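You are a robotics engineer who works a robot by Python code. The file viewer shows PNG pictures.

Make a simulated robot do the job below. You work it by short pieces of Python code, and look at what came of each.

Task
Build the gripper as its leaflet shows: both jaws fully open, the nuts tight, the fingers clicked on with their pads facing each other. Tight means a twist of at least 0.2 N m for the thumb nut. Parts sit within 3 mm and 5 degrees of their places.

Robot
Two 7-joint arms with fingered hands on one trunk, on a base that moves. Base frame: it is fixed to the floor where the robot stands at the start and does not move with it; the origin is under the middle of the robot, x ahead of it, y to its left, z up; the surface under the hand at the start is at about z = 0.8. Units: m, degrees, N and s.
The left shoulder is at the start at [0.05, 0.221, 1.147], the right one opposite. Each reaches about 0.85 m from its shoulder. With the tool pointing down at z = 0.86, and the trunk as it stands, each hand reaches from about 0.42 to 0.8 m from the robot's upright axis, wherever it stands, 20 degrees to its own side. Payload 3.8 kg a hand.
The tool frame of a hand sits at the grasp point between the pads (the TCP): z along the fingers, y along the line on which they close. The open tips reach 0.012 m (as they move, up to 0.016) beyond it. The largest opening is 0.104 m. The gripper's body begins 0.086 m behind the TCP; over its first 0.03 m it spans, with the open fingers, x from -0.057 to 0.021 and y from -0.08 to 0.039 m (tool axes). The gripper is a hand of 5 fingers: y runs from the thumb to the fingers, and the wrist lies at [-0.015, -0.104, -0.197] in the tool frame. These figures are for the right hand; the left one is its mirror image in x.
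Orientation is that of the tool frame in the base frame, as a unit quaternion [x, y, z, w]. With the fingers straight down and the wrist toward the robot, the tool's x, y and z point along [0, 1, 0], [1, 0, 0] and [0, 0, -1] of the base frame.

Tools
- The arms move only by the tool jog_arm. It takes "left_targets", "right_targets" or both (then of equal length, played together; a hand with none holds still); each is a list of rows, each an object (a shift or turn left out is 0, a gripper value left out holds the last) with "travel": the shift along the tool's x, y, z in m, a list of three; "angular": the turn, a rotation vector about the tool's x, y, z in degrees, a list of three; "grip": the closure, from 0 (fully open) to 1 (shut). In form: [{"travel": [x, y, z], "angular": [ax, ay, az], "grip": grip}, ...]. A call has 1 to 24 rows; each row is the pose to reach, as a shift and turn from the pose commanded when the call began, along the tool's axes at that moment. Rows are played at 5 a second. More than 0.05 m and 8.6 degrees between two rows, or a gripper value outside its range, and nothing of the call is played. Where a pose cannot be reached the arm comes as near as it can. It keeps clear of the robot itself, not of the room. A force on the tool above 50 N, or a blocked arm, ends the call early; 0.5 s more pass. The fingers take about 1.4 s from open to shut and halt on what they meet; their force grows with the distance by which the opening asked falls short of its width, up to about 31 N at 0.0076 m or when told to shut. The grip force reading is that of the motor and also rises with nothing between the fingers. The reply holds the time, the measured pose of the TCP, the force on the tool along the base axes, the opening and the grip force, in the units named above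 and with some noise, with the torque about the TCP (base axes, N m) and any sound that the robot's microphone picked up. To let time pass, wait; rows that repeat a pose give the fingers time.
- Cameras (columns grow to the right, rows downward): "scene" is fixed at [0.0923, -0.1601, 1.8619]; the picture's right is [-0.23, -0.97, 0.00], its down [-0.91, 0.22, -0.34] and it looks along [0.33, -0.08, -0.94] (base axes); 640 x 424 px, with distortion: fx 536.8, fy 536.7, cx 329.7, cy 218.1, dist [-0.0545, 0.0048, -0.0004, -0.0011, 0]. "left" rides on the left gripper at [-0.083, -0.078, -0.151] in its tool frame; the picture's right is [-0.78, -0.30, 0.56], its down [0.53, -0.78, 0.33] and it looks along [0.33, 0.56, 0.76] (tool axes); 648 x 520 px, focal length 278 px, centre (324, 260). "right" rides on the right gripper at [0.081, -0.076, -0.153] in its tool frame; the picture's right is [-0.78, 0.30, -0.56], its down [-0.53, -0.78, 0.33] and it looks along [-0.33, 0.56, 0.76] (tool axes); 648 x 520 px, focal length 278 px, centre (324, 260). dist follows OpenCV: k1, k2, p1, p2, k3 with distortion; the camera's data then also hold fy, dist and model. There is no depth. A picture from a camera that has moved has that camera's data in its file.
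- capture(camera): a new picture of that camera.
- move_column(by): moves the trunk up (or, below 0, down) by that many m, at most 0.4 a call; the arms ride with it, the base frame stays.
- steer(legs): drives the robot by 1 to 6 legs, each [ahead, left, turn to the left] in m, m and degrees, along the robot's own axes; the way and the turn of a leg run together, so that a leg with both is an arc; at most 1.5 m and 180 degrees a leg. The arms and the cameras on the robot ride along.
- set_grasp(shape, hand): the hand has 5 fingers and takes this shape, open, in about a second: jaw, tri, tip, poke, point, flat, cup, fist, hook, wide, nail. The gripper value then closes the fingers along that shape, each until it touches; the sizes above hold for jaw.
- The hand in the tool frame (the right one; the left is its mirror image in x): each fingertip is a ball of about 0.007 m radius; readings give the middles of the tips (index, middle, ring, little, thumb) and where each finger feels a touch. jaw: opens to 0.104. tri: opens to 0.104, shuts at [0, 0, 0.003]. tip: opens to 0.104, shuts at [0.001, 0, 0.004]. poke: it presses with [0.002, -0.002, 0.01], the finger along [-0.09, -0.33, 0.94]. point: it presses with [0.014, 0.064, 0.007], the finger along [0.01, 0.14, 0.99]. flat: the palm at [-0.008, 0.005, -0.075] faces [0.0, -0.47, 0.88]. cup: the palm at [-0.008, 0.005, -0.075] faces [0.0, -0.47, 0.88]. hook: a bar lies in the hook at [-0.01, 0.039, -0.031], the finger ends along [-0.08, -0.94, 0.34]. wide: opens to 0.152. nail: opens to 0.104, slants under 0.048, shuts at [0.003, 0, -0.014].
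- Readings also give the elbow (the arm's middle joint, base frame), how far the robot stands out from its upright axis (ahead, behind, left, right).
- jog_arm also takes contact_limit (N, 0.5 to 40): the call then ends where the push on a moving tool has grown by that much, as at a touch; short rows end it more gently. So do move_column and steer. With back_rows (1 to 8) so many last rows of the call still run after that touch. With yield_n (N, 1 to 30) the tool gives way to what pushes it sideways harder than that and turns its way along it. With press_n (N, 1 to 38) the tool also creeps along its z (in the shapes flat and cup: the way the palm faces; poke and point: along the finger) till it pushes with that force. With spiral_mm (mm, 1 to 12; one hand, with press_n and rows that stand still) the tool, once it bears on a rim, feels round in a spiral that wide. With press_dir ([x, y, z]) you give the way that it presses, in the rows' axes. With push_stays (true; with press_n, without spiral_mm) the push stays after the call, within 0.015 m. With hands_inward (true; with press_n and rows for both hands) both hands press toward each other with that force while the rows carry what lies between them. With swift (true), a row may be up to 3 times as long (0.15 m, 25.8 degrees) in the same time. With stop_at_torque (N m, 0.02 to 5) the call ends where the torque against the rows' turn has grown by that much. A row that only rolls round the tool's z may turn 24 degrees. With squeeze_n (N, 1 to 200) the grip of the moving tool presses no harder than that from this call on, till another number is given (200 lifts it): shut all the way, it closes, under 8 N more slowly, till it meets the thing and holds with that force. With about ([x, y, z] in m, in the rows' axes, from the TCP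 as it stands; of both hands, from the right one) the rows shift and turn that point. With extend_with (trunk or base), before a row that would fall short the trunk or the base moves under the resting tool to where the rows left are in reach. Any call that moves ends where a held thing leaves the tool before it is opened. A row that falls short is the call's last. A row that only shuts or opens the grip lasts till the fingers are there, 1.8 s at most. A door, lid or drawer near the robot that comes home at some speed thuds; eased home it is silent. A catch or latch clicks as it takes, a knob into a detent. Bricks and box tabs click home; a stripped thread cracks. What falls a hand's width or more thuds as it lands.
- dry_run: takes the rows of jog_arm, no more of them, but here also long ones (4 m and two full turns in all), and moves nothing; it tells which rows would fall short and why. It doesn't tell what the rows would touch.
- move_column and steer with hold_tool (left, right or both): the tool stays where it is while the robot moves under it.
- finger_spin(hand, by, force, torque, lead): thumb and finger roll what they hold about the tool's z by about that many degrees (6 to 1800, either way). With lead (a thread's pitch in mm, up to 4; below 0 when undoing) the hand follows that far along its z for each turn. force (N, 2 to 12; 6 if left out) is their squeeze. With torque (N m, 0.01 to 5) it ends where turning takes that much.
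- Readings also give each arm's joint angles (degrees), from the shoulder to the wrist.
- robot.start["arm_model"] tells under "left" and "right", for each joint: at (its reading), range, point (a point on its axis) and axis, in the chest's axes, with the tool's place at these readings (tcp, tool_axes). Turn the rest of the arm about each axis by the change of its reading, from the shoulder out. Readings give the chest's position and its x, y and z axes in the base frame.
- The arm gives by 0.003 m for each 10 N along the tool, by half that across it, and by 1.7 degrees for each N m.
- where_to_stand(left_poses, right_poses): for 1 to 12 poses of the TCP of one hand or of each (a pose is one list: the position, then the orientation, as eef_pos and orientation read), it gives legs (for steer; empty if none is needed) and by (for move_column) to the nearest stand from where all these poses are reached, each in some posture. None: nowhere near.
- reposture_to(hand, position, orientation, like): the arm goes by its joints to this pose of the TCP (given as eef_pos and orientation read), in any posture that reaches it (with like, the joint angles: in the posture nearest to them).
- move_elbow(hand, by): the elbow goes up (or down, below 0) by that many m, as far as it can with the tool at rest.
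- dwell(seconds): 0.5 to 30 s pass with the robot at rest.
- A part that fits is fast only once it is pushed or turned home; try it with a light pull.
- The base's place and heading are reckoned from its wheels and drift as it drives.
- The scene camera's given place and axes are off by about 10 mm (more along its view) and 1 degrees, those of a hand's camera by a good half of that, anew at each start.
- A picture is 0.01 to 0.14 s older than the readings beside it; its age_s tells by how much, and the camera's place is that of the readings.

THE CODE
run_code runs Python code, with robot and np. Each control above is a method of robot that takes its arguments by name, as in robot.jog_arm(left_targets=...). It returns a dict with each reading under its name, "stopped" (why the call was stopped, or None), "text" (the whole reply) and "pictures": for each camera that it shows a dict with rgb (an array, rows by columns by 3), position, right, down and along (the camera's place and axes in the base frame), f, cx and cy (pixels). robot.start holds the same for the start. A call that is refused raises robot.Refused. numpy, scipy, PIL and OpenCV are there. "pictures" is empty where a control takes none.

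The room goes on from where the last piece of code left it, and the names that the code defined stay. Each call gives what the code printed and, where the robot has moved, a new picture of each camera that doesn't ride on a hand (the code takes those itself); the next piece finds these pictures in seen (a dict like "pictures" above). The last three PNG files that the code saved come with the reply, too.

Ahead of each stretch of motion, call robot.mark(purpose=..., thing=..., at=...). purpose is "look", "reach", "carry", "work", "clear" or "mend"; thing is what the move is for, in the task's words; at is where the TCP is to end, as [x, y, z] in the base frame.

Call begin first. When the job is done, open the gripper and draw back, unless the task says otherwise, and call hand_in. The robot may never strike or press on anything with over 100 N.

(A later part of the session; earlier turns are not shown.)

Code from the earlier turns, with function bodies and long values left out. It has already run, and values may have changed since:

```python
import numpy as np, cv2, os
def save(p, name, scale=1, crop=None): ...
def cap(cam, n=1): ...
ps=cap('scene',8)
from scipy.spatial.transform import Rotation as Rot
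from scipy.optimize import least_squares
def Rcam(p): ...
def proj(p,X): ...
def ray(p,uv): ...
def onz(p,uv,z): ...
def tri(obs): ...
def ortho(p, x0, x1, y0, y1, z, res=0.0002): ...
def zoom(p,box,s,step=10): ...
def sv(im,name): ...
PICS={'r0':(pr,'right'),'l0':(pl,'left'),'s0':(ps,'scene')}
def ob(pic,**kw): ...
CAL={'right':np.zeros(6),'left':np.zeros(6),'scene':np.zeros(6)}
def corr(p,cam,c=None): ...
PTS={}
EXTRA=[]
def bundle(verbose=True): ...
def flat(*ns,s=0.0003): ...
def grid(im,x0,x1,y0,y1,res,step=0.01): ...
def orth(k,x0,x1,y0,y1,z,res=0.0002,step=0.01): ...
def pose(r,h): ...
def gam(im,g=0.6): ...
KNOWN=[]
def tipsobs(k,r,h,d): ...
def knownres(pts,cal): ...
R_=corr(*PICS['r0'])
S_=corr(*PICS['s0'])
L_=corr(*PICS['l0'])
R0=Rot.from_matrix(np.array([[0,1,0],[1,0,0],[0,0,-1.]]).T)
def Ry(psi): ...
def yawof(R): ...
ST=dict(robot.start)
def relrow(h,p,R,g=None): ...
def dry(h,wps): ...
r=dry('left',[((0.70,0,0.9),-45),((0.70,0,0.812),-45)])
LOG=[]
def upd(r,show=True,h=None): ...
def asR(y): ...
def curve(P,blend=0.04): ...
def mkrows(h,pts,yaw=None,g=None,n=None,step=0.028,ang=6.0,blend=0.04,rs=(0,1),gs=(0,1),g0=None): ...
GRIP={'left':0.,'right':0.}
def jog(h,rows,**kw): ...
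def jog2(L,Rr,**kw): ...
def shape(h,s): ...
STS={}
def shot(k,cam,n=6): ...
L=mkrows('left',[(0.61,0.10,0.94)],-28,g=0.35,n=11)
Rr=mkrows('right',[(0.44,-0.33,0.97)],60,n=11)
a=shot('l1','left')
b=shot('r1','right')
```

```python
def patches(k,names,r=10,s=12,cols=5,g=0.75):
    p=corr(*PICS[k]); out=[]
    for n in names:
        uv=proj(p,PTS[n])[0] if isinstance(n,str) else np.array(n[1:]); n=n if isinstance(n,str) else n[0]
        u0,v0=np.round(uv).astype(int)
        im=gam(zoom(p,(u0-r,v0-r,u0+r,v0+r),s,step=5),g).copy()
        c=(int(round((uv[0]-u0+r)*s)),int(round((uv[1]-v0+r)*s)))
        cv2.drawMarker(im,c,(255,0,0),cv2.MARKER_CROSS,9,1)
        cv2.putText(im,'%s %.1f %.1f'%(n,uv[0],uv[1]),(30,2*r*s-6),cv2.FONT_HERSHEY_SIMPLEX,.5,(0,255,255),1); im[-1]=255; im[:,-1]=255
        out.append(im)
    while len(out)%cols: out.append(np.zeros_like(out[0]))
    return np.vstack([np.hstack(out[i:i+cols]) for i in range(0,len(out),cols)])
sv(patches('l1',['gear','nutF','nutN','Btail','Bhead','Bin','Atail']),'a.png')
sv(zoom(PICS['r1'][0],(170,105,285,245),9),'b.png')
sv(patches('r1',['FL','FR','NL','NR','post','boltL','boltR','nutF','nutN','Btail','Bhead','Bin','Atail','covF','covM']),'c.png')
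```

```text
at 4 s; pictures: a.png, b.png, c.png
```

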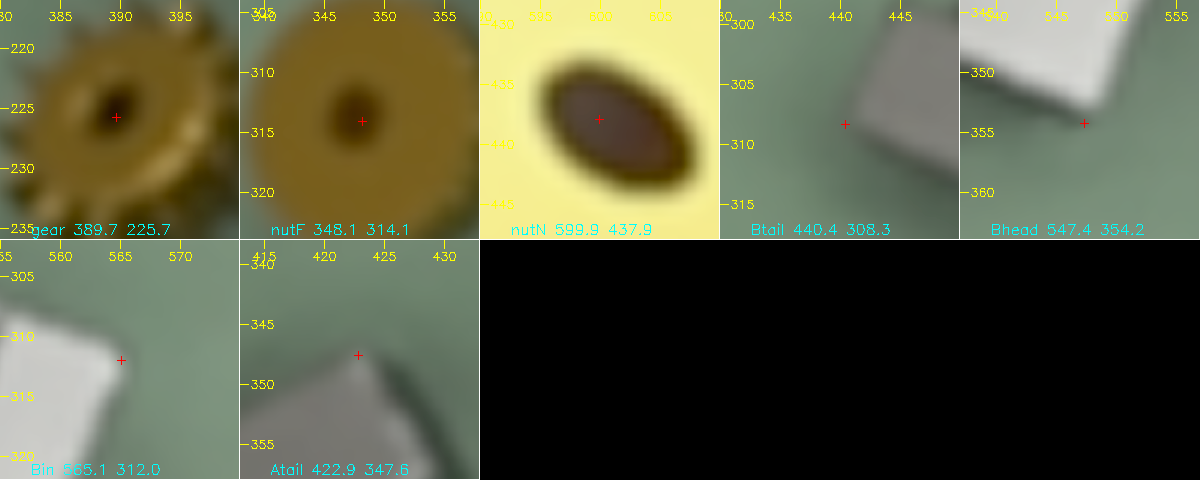

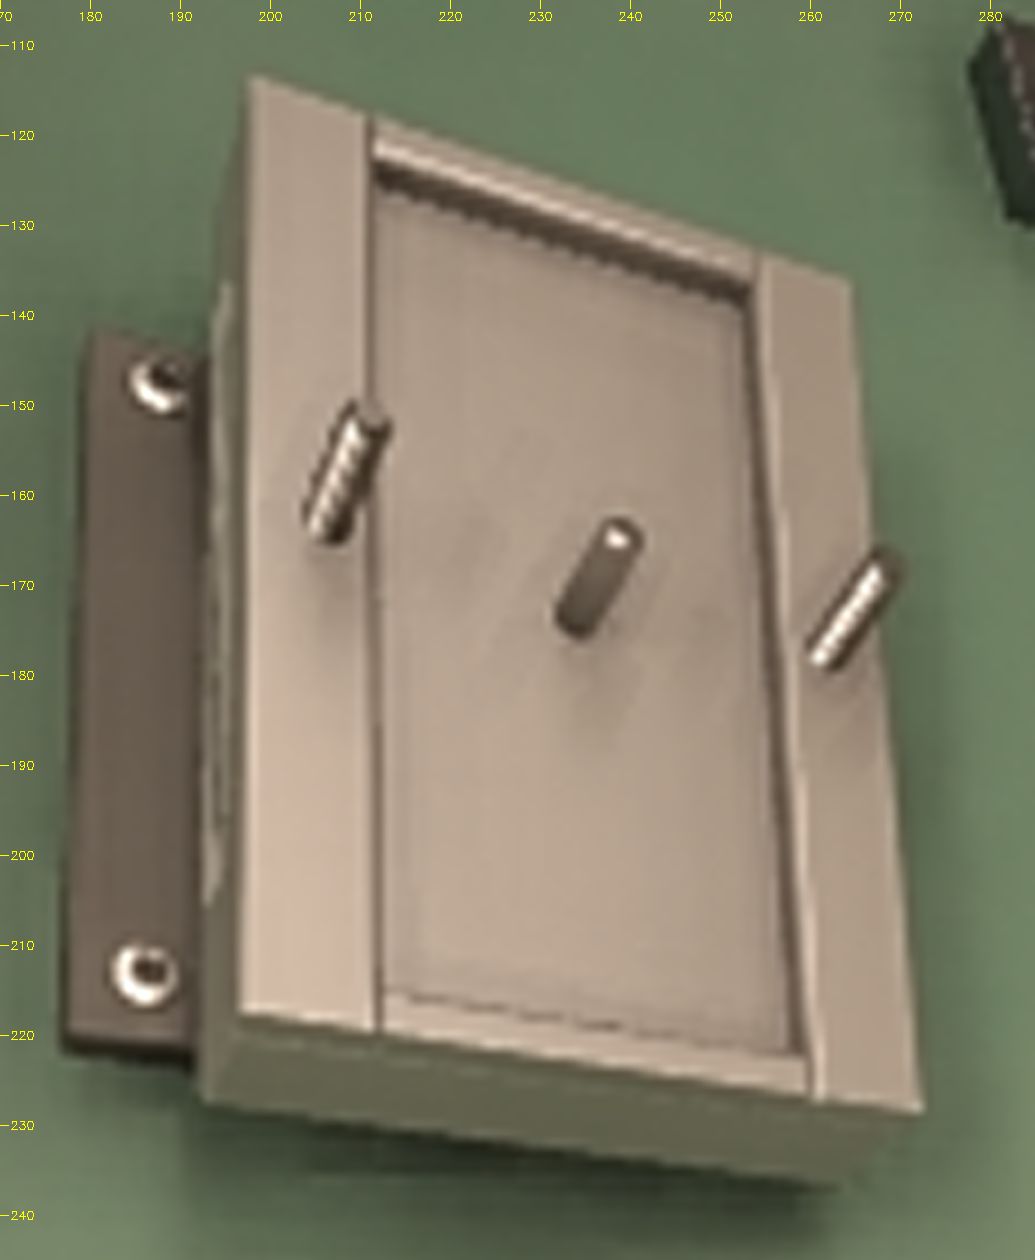

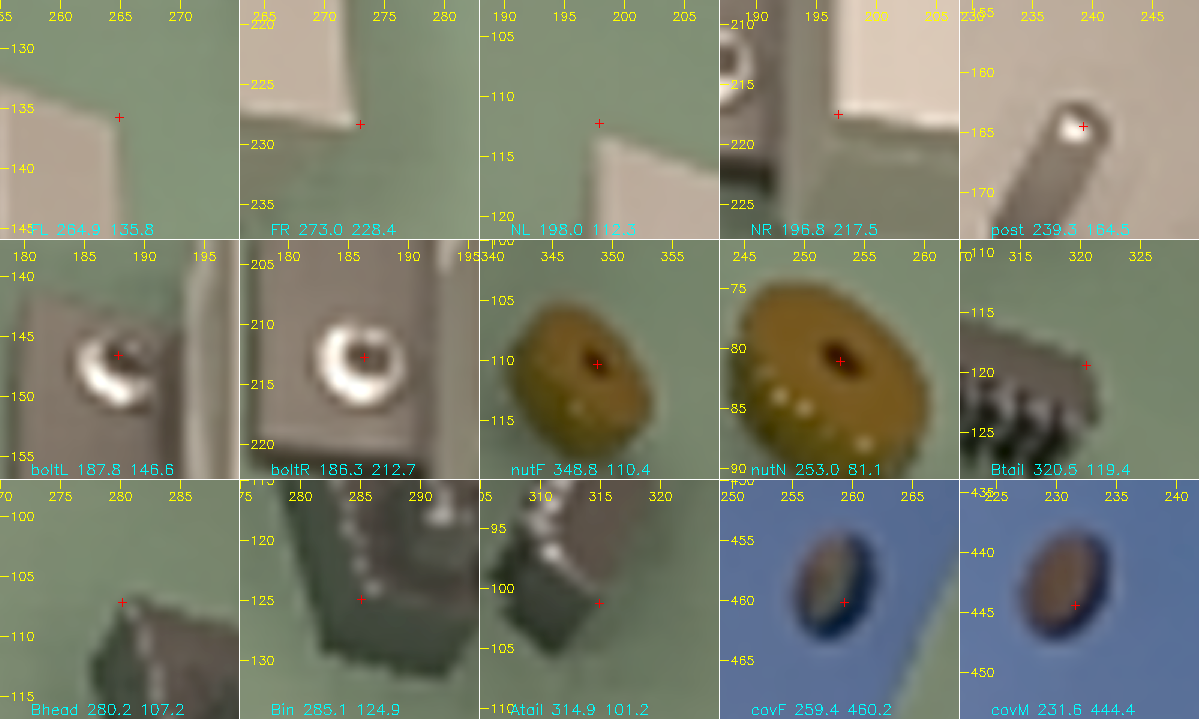

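```python
ob('l1',gear=(389.6,225.0),nutF=(347.6,313.8),nutN=(601.4,438.6),Btail=(440.8,308.0),Bhead=(548.5,353.6),Bin=(565.6,311.7),Atail=(423,347.2))
ob('r1',FL=(264.3,136.3),FR=(272.4,228.6),NL=(197.8,113.1),NR=(196.6,217.4),post=(238.9,164.5),boltL=(188.2,146.8),boltR=(186.5,212.8),nutF=(348.6,110.2),nutN=(253,80.9),covF=(258.6,458.9),covM=(230.8,442.7),Btail=(320.6,119.5,1),Atail=(315,100.6,1),
   postB=(234.2,173.6),sNB=(206.3,163.2),sNT=(210.7,151.4),sFB=(262,177.7),sFT=(268.4,167.2))
ob('r0',postB=(164.2,362.8),sNT=(146.4,395.8),sNB=(144.8,396.2),sFT=(186.7,330.2),sFB=(183,333))
tipsobs('l1',STS['l1'],'left',{0:(320.7,273.3,1.5)})
bundle()
sv(orth('l1',.50,.62,-.01,.075,PTS['Bin'][2],0.0001),'a.png')
sv(gam(zoom(PICS['r1'][0],(265,55,365,140),12)),'b.png')
sv(gam(zoom(PICS['l1'][0],(430,280,580,365),9),.9),'c.png')
```

```text
right [-0.3654  1.7426  2.3491] [-0.2383  0.1822  0.1053] sd [0.8 0.8 1.2] [0.12 0.13 0.11]
left [-10.7776  -5.1995  11.2223] [ 0.2235  0.1311 -0.1742] sd [0.8 1.  1.3] [0.24 0.19 0.11]
scene [ 1.7619 -2.5297 -2.0844] [ 0.9726 -0.5864  0.8348] sd [4.5 5.3 2.8] [0.28 0.23 0.14]
Ahead [0.63   0.1658 0.8126] [1.2 0.8 1.5]
Atail [0.5944 0.0907 0.8128] [1.  0.6 1.5]
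Bhead [0.518  0.0379 0.8125] [0.8 0.5 1.5]
Bin [0.5236 0.0032 0.8127] [0.8 0.5 1.5]
Btail [0.6009 0.0504 0.8127] [0.9 0.6 1.5]
FL [ 0.4683 -0.0714  0.8461] [0.7 0.7 0.9]
FR [ 0.4689 -0.2084  0.8461] [0.5 0.5 0.9]
NL [ 0.3847 -0.0714  0.8461] [0.7 0.7 0.9]
NR [ 0.3848 -0.209   0.8462] [0.6 0.6 0.9]
boltL [ 0.3807 -0.0943  0.8111] [0.6 0.7 1.1]
boltR [ 0.3808 -0.186   0.8111] [0.6 0.6 1.1]
covF [ 0.4478 -0.4436  0.8197] [0.8 0.7 1.7]
covM [ 0.4219 -0.4233  0.8198] [0.7 0.7 1.7]
gear [ 0.6989 -0.0014  0.8146] [1.3 0.6 1.9]
nutF [0.6814 0.1112 0.813 ] [1.2 0.7 1.4]
nutN [0.4724 0.0691 0.813 ] [0.8 0.6 1.4]
post [ 0.4267 -0.1399  0.8593] [0.6 0.6 1.2]
postB [ 0.4265 -0.1399  0.8411] [0.6 0.7 1.3]
sFB [ 0.4598 -0.1397  0.8465] [0.6 0.7 1.3]
sFT [ 0.4595 -0.1396  0.8684] [0.6 0.7 1.3]
sNB [ 0.3932 -0.1404  0.8477] [0.6 0.7 1.2]
sNT [ 0.3938 -0.1398  0.8677] [0.6 0.7 1.1]
res l0 Bhead [ 0.5967 -1.0065]
cost 24.652362967098
at 4 s; pictures: a.png, b.png, c.png
```

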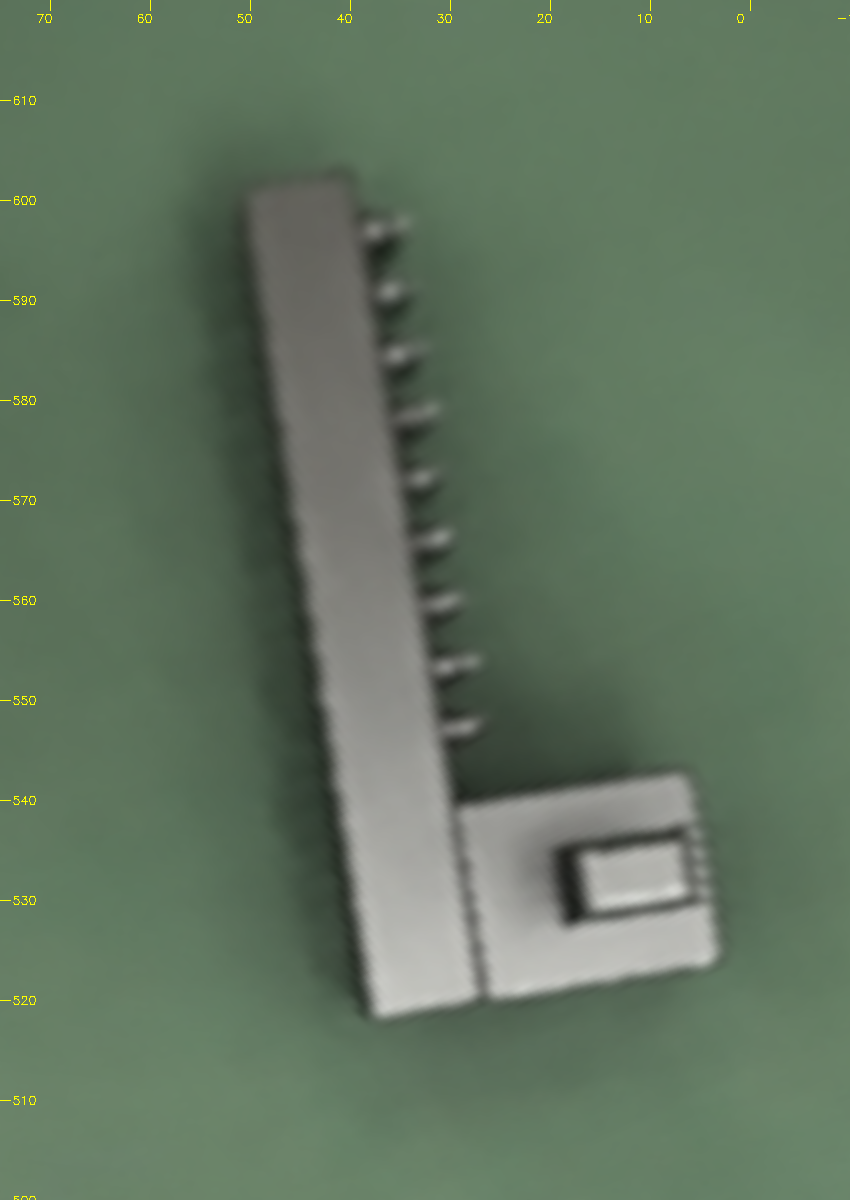

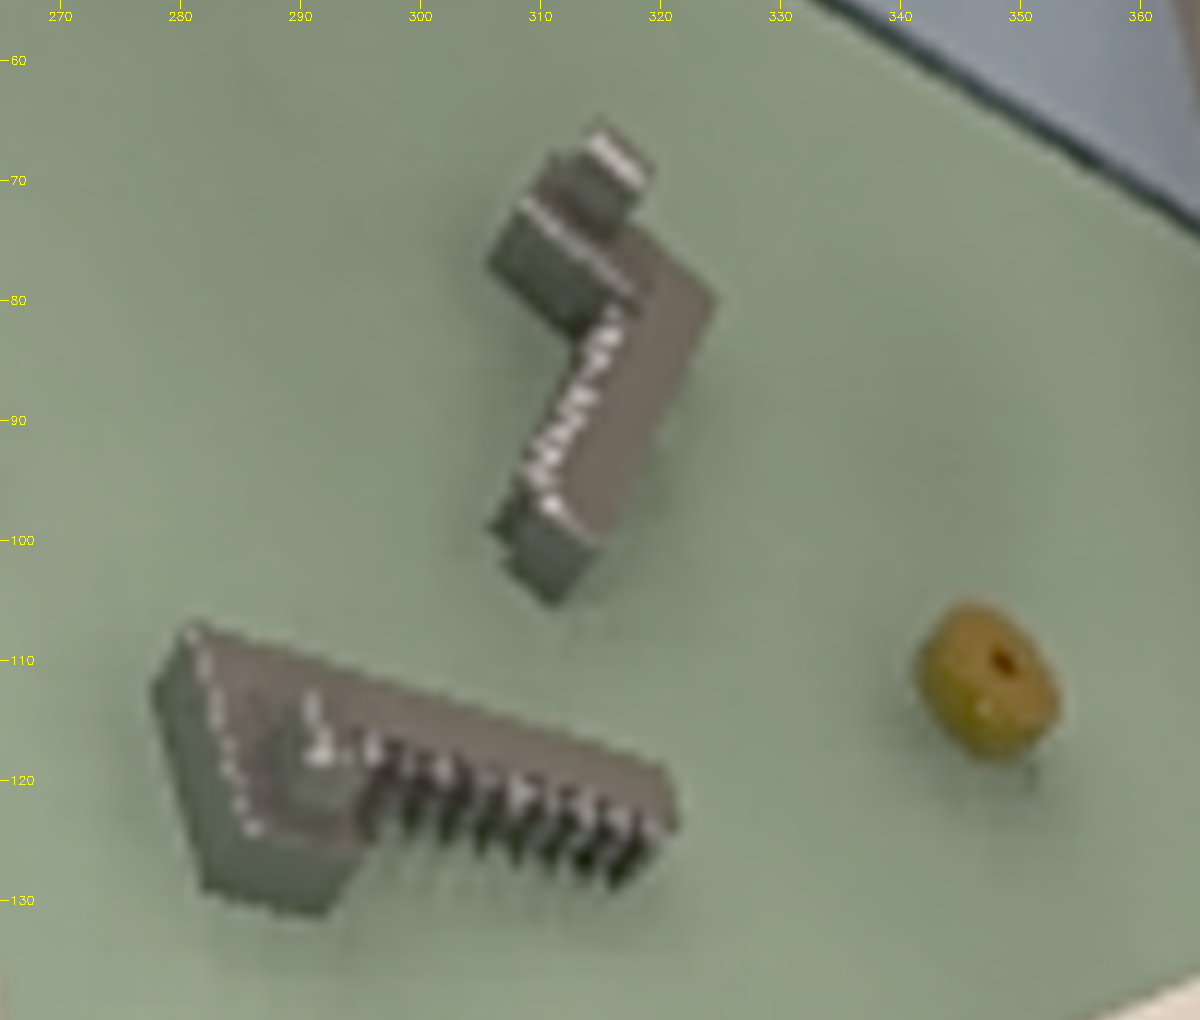

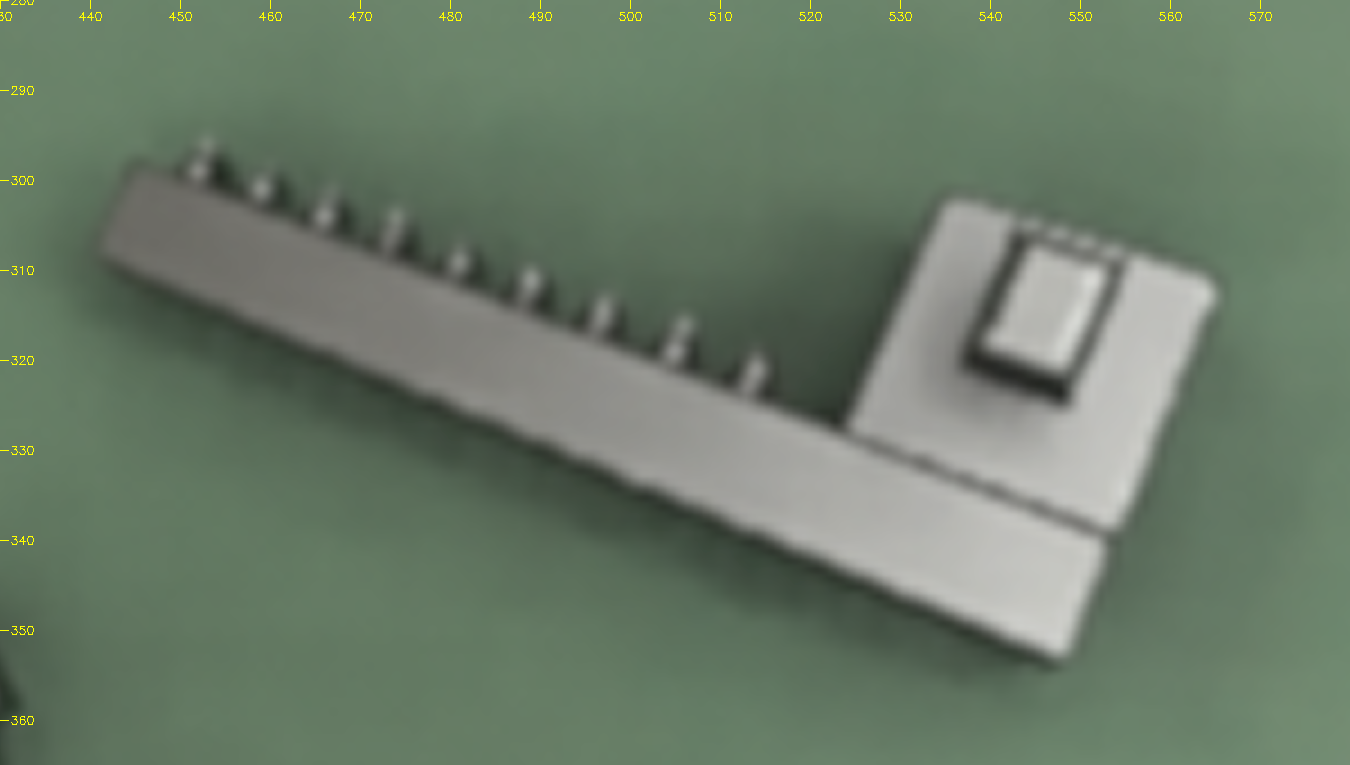

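```python
def zat(p,xy,uv):
    f=lambda z: proj(p,[xy[0],xy[1],z[0]])[0]-np.array(uv)
    s=least_squares(f,[0.81]); return s.x[0],s.fun.round(1)
R1=corr(*PICS['r1']); R_=corr(*PICS['r0'])
print(zat(R1,PTS['Bin'],(282,129.4)),zat(R1,PTS['Atail'],(311,105.8)),zat(R_,PTS['Atail'],(61.7,154)),zat(R_,PTS['Bin'],(93,235.5)))
print('body bottom',zat(R1,PTS['NR'],(192.5,227.5)))
robot.mark(purpose='reach',thing='gear',at=[0.699,-0.0014,0.812])
rows=mkrows('left',[(0.695,0.003,0.885),(0.699,-0.0014,0.845)],-45,g=0.58)
jog('left',rows)
a=shot('l2','left'); print(np.array(ST['left_fingertips']))
sv(gam(zoom(a,(250,230,450,400),6),.8),'a.png')
sv(patches('l2',['gear','nutF','Btail','Bhead','Bin','Atail']),'b.png')
```

```text
(np.float64(0.8010004195841453), array([-0.1, -0. ])) (np.float64(0.8001847924637003), array([0.3, 0.2])) (np.float64(0.7996522621672044), array([ 0.4, -0.1])) (np.float64(0.8011858370961324), array([ 0.7, -0.1]))
body bottom (np.float64(0.8227153748280784), array([-0.5, -0.3]))
left t 5.9 [ 0.6979 -0.001   0.845 ] yaw -44.61 tilt [-0.15  0.06] F [0.4, -0.3, -0.3] T [0.0, -0.02, 0.01] w 0.0447 gf 0.0
  stopped: None {"left joints allow a turn about the tool's z of": [10.0, -70.0]}
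[[ 0.0009  0.0295  0.0038]
 [ 0.0084 -0.0034 -0.0472]
 [ 0.0248 -0.0066 -0.0563]
 [ 0.0355 -0.0087 -0.0612]
 [ 0.0001 -0.0287  0.0031]]
at 6 s; pictures: scene, a.png, b.png
```

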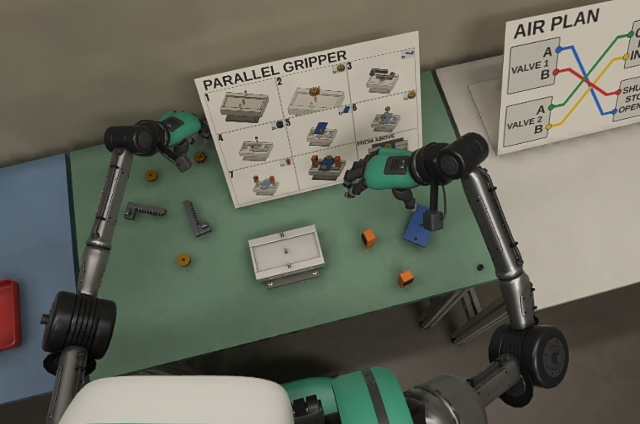

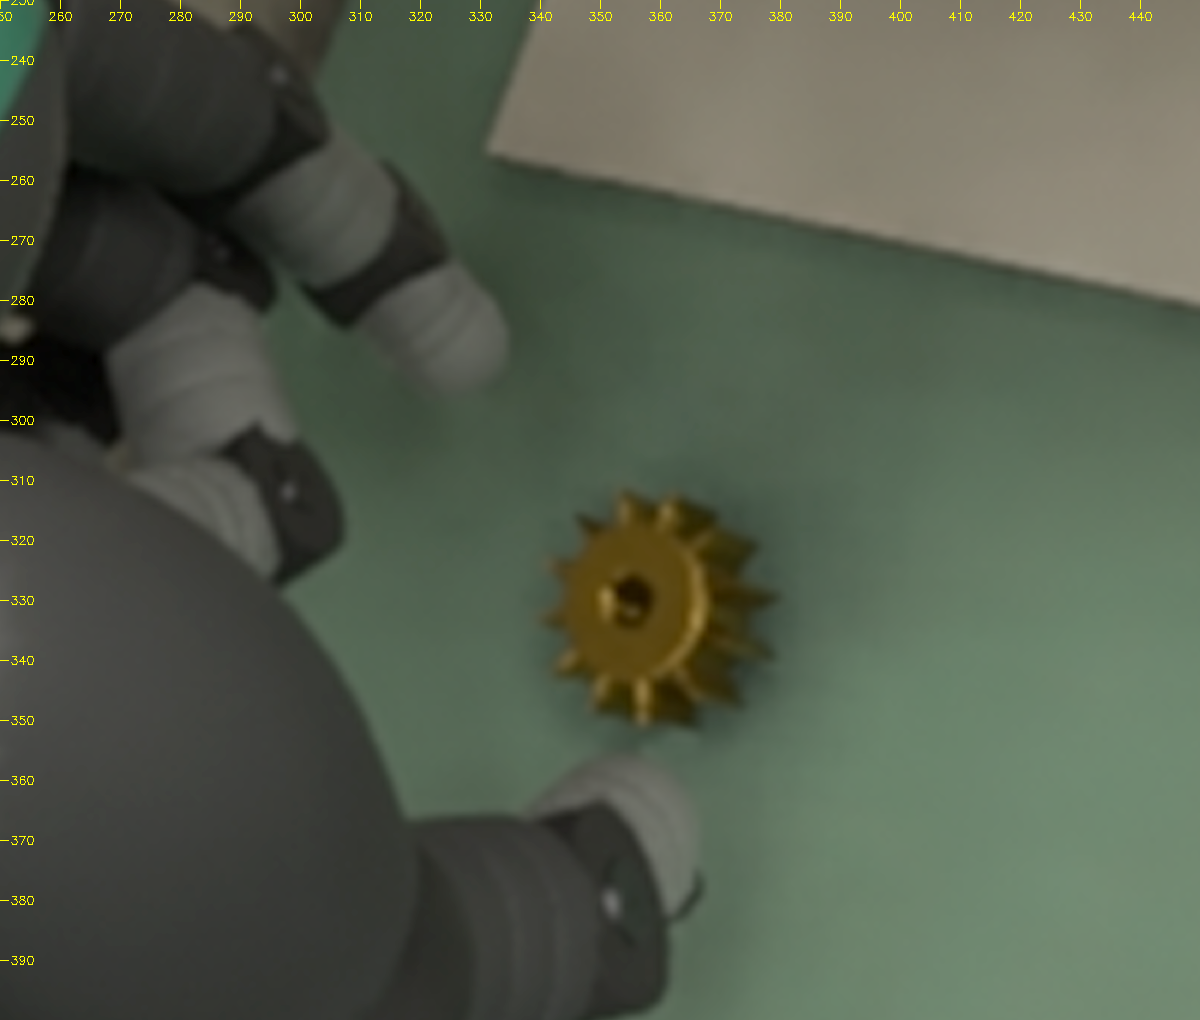

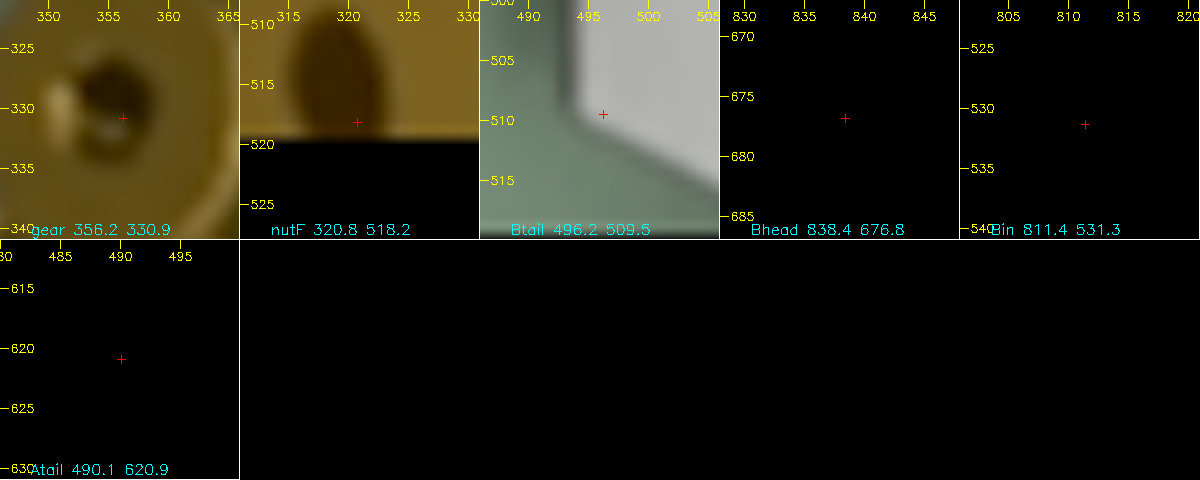

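```python
ob('l2',gear=(354.7,330.1),nutF=(319.1,515.8,.8),Btail=(493.8,510.6,.8))
tipsobs('l2',STS['l2'],'left',{0:(326.3,287.2,1.2),4:(354,367.5,2)})
bundle(False); print(CAL, {k:PTS[k] for k in('gear','nutF','nutN','Btail','Bhead','Bin','post','FL')})
print(knownres(PTS,CAL).reshape(-1,2).T)
g=PTS['gear']
def ov(k,c,z,r=0.02,res=0.00005,circ=(),gm=.7):
    im=gam(orth(k,c[0]-r,c[0]+r,c[1]-r,c[1]+r,z,res,0.005),gm).copy(); m=int(round(r/res))
    cv2.drawMarker(im,(m,m),(255,0,0),cv2.MARKER_CROSS,15,1)
    for q in circ: cv2.circle(im,(m,m),int(q/res),(255,0,0),1)
    return im
sv(np.hstack([ov('l2',g,g[2],circ=(.0095,.014)),ov('l2',g,0.801,circ=(.014,))]),'a.png')
```

```text
{'right': array([-0.0004,  0.0015,  0.0015, -0.0044,  0.0032,  0.0035]), 'left': array([-0.0101, -0.0043,  0.01  ,  0.0067, -0.0028, -0.0033]), 'scene': array([ 0.001 , -0.0016, -0.0044,  0.0176, -0.0098,  0.0162])} {'gear': array([ 0.6997, -0.001 ,  0.8151]), 'nutF': array([0.6823, 0.1118, 0.8133]), 'nutN': array([0.4725, 0.0696, 0.8133]), 'Btail': array([0.601 , 0.0512, 0.8135]), 'Bhead': array([0.518 , 0.0385, 0.8134]), 'Bin': array([0.5236, 0.0039, 0.8135]), 'post': array([ 0.4265, -0.1392,  0.8595]), 'FL': array([ 0.4683, -0.0707,  0.8462])}
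[[ 0.5432 -1.0971  0.3362 -0.0019  0.354   1.1124  0.6861 -0.2721  0.0083 -2.2821 -0.407 ]
 [-0.0381 -0.7557  0.8209 -1.0291  0.1684 -1.5279 -0.1137 -1.3744 -0.2887  0.3022  1.1278]]
at 6 s; pictures: a.png
```

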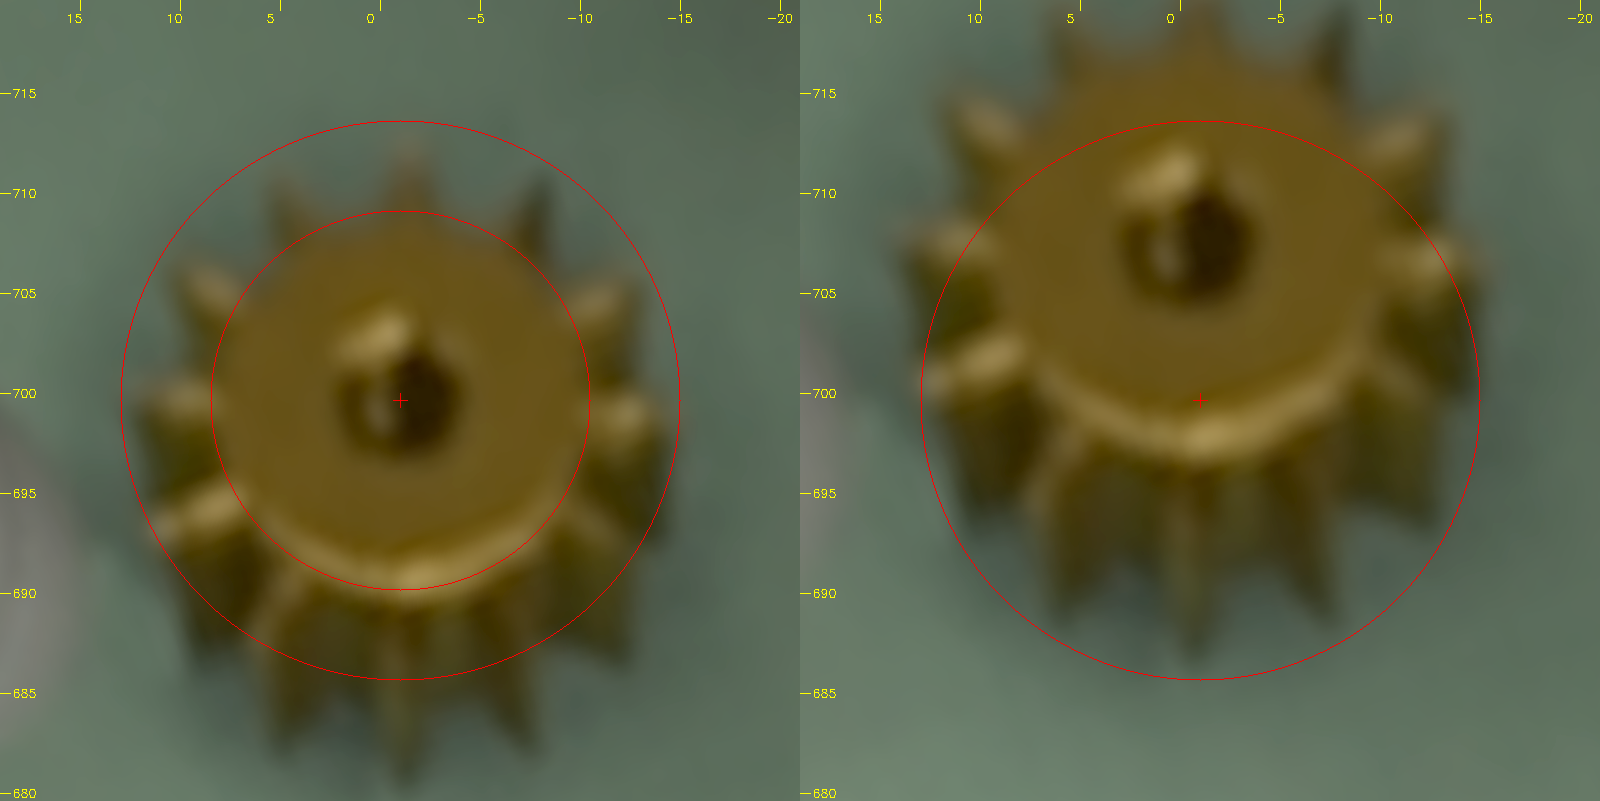

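```python
def tipmid(h):
    f=np.array(ST[h+'_fingertips']); return (f[0]+f[4])/2
tgt=np.array([g[0],g[1],0.8135])-Ry(-46.5).apply([0.0005,0,0])
rows=mkrows('left',[tgt],-46.5,g=0.62,n=4)
jog('left',rows)
def hold(h,g,n=1,**kw):
    return jog(h,[{'grip':g}]*n,**kw)
hold('left',1.0,squeeze_n=8)
print(np.array(ST['left_fingertips'])[[0,4]]); print(LOG[-1]['text'])
a=shot('l3','left')
sv(gam(zoom(a,(270,260,400,390),8),.8),'a.png')
```

```text
left t 7.1 [ 0.7004 -0.0021  0.8132] yaw -46.57 tilt [ 0.3  -0.13] F [0.6, 0.5, -0.1] T [0.0, -0.03, 0.01] w 0.0406 gf 0.0
  stopped: None {"left joints allow a turn about the tool's z of": [0.0, -70.0]}
left t 8.9 [ 0.7002 -0.0018  0.8128] yaw -46.57 tilt [ 0.3  -0.13] F [0.2, 0.4, 0.2] T [0.03, 0.01, -0.04] w 0.0232 gf 7.5
  stopped: None {'left_mean force': [-0.17, 0.08, 0.09], 'left_touch': [[0.0, 0.014, 0.0038], None, None, None, [-0.0004, -0.0124, 0.0035]], 'right_mean force': [-0.04, 0.02, -0.1], "left joints allow a turn about the tool's z of": [0.0, -70.0]}
[[ 0.0004  0.0184  0.0037]
 [ 0.     -0.0183  0.003 ]]
time_s: 8.9
left_eef_pos: [0.7002, -0.0018, 0.8128]
left_orientation: [0.929, 0.37, 0.002, 0.002]
left_wrist_force: [0.2, 0.4, 0.2]
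left_mean force: [-0.17, 0.08, 0.09]
left_torque: [0.03, 0.01, -0.04]
left_width: 0.0232
left_grip_force: 7.5
left_shape: tip
left_fingertips: [[0.0004, 0.0184, 0.0037], [0.0092, -0.0038, -0.0532], [0.024, -0.0072, -0.061], [0.0365, -0.0068, -0.0659], [0.0, -0.0183, 0.003]]
left_touch: [[0.0, 0.014, 0.0038], -, -, -, [-0.0004, -0.0124, 0.0035]]
left_joint angles: [75.7, -3.8, -44.6, 23.9, 58.9, -53.1, -33.6]
left_elbow: [0.3235, 0.177, 1.0557]
right_eef_pos: [0.4412, -0.3285, 0.9702]
right_orientation: [0.258, 0.966, 0.0, 0.002]
right_wrist_force: [-0.3, -0.2, -0.1]
right_mean force: [-0.04, 0.02, -0.1]
right_torque: [0.0, 0.03, -0.01]
right_width: 0.1038
right_grip_force: 0.1
right_shape: jaw
right_fingertips: [[0.0064, 0.058, 0.002], [-0.0101, 0.0594, 0.0045], [-0.028, 0.0589, -0.0005], [-0.0428, 0.0568, -0.0191], [0.0002, -0.0588, 0.0019]]
right_joint angles: [22.1, 58.6, 8.5, 109.6, 91.2, -92.5, -38.1]
right_elbow: [0.1121, -0.4741, 1.0113]
left joints allow a turn about the tool's z of: [0.0, -70.0]
trunk travel left (down, up): [-0.225, 0.231]
robot x, y, heading: [-0.0011, -0.0017, -0.1]
stands out: [0.761, 0.316, 0.307, 0.545]
chest position: [0.0102, 0.0, 1.1536]
chest axes: [[0.9901, 0.0, -0.1403], [0.0, 1.0, 0.0001], [0.1403, -0.0001, 0.9901]]
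at 9 s; pictures: scene, a.png
```

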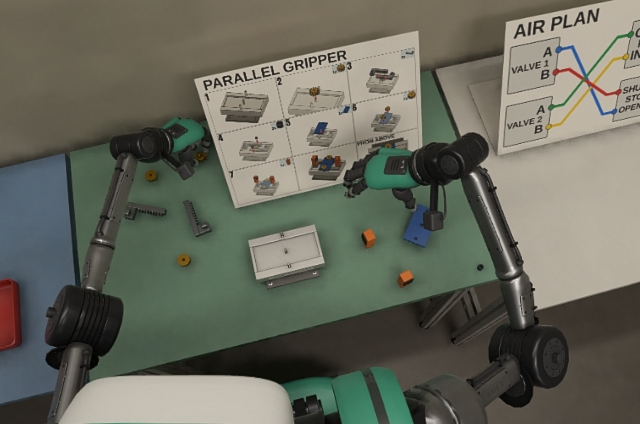

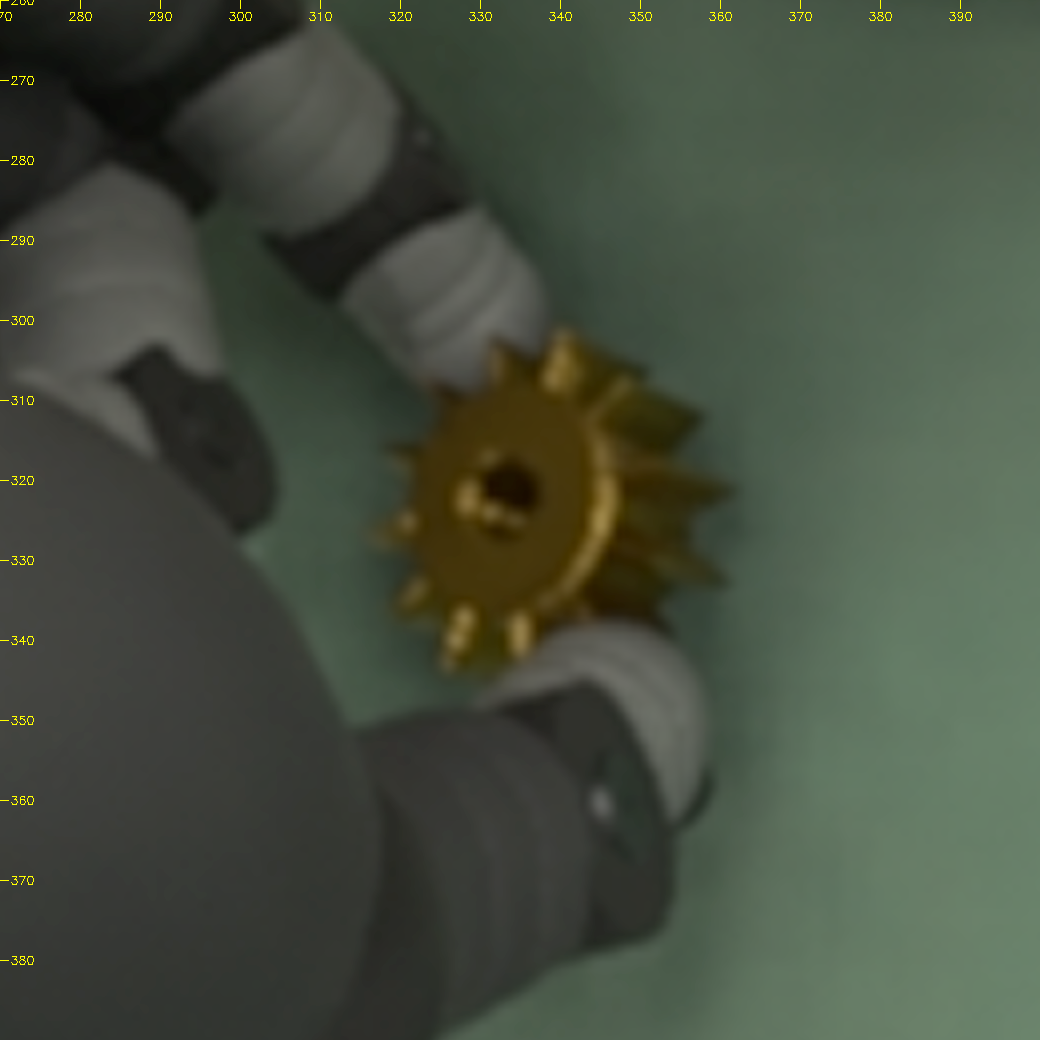

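```python
robot.mark(purpose='carry',thing='gear',at=[0.4265,-0.1392,0.853])
rows=mkrows('left',[(0.695,0.003,0.875),(0.53,0.0,0.915),(0.4265,-0.1392,0.915),(0.4265,-0.1392,0.893)],-45,blend=0.06)
print(len(rows),robot.dry_run(left_targets=rows)['text'])
jog('left',rows)
a=shot('l4','left'); b=shot('r4','right')
print(ST['left_joint angles'],ST['left_elbow'])
save(a,'a.png',2)
sv(gam(zoom(b,(170,80,310,245),7),.8),'b.png')
sv(gam(zoom(a,(270,260,400,390),8),.8),'c.png')
```

```text
16 every row is in reach
left fingertips at the last pose, as now bent (base frame): [[0.439, -0.15, 0.892], [0.43, -0.128, 0.949], [0.438, -0.115, 0.957], [0.447, -0.107, 0.962], [0.413, -0.125, 0.893]]
left t 13.1 [ 0.4258 -0.137   0.8958] yaw -45.33 tilt [-0.57 -0.11] F [-0.2, 0.1, -0.7] T [0.0, 0.0, 0.0] w 0.0232 gf 7.6
  stopped: None {'left_touch': [[0.0, 0.0154, 0.0036], None, None, None, [-0.0004, -0.0134, 0.0023]], "left joints allow a turn about the tool's z of": [140.0, -60.0]}
[60.5, 10.3, -65.0, 106.5, 36.2, -82.4, 32.5] [0.2889, 0.2452, 0.9806]
at 13 s; pictures: scene, a.png, b.png, c.png
```

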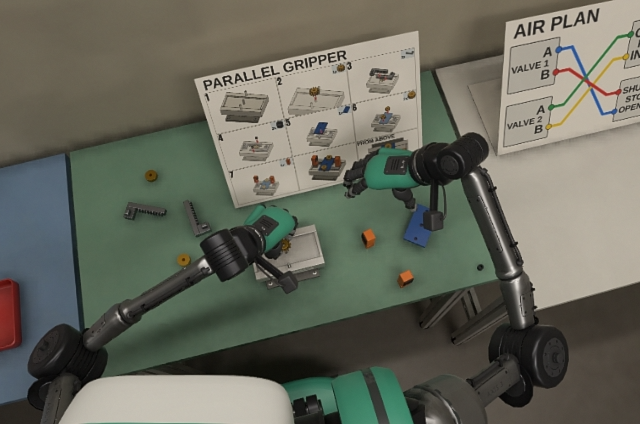

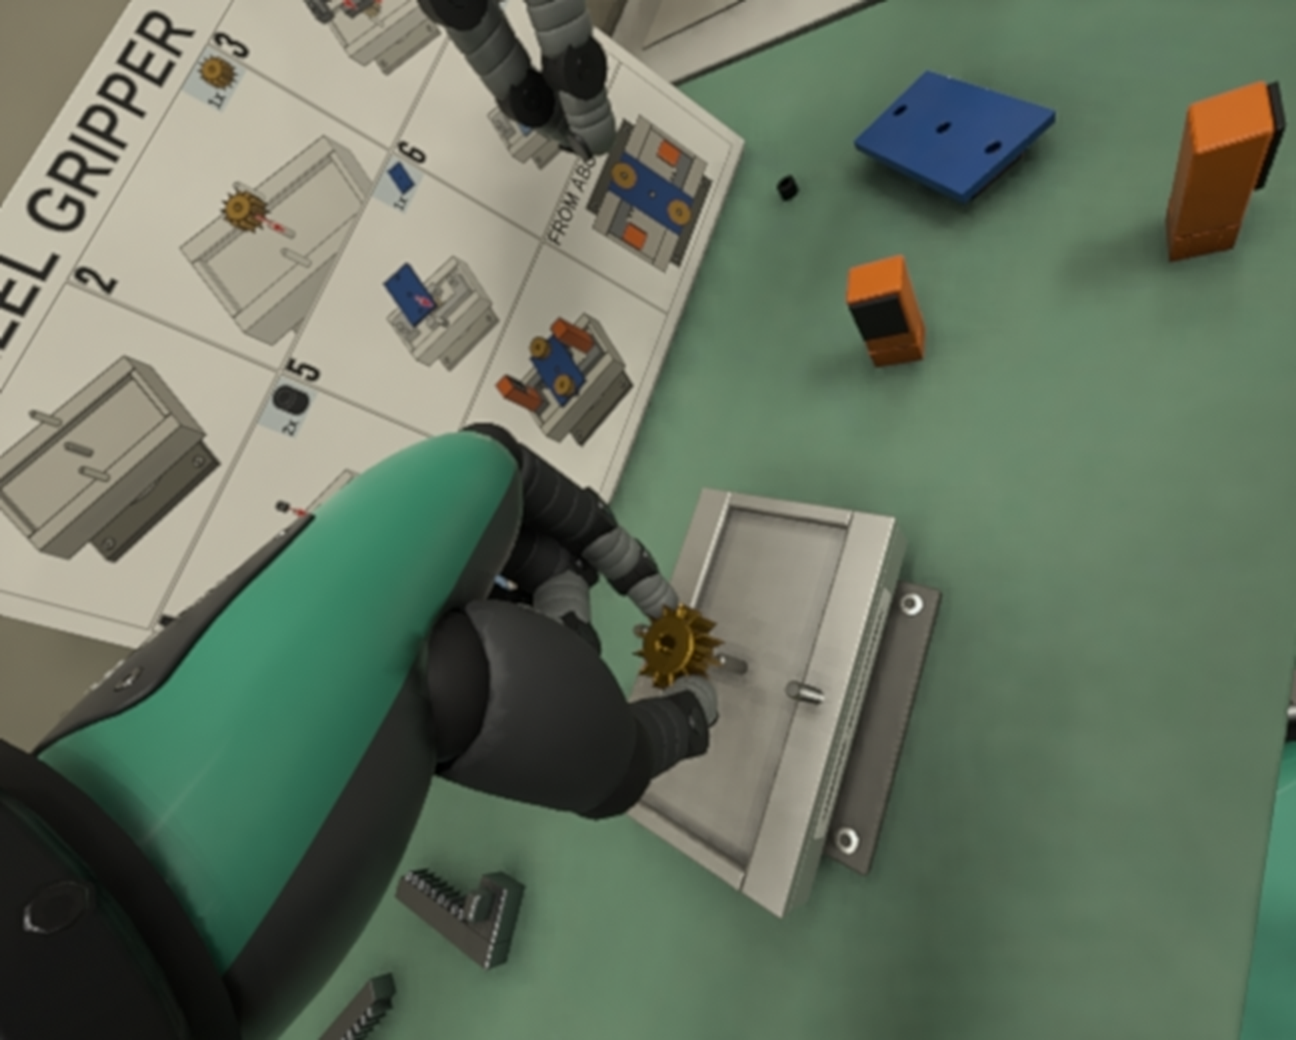

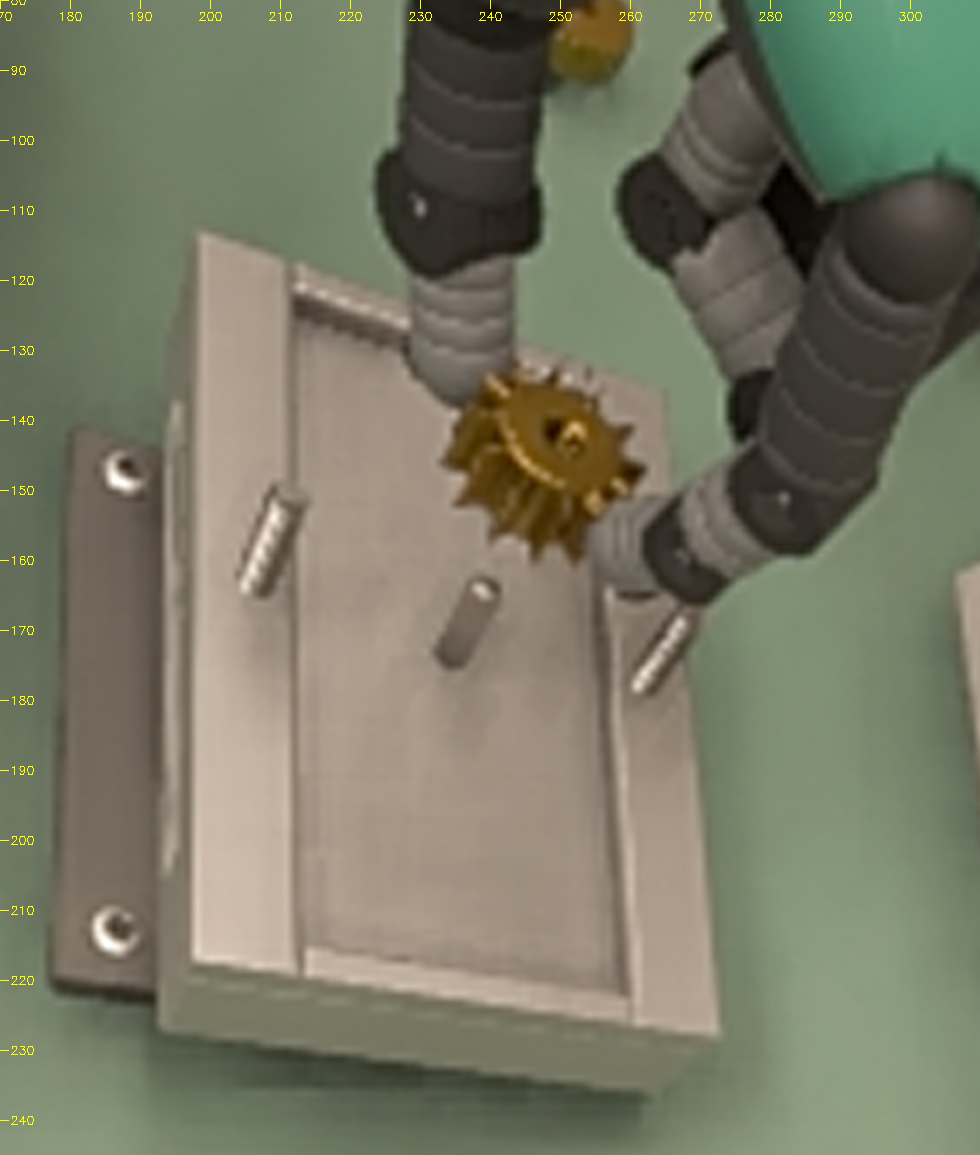

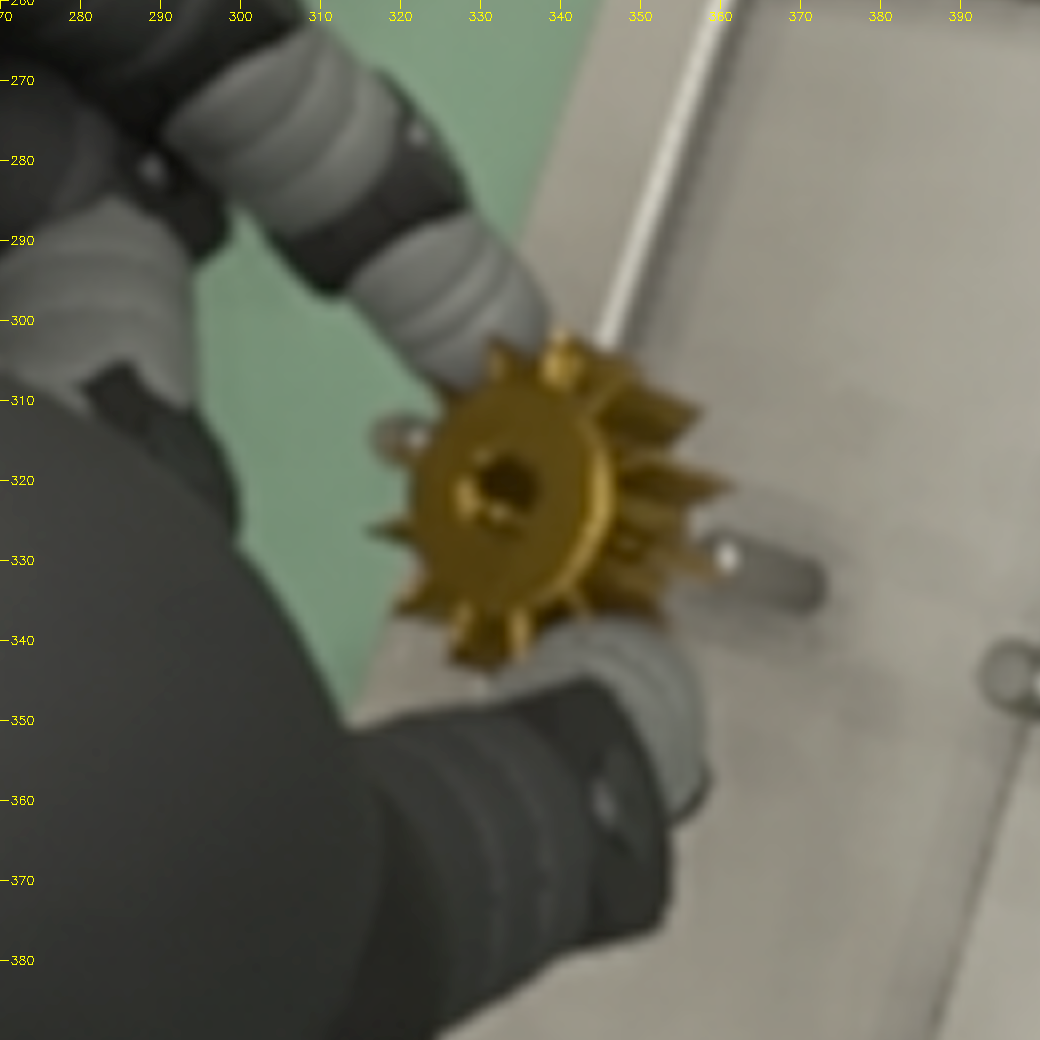

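```python
sv(patches('l4',['FR','NL','NR','post','postB','sNT','sNB','sFT','boltL','boltR','Btail','Bhead','Bin','covF','covM']),'a.png')
sv(patches('r4',['FR','NL','NR','post','postB','sNT','sNB','boltL','boltR',('gear',251,142.3)]),'b.png')
t,R=pose(ST,'left')
sv(np.hstack([ov('l4',t,t[2]+0.002,circ=(.0095,.0135)),ov('r4',t,t[2]+0.002,circ=(.0095,.0135))]),'c.png')
```

```text
at 13 s; pictures: a.png, b.png, c.png
```

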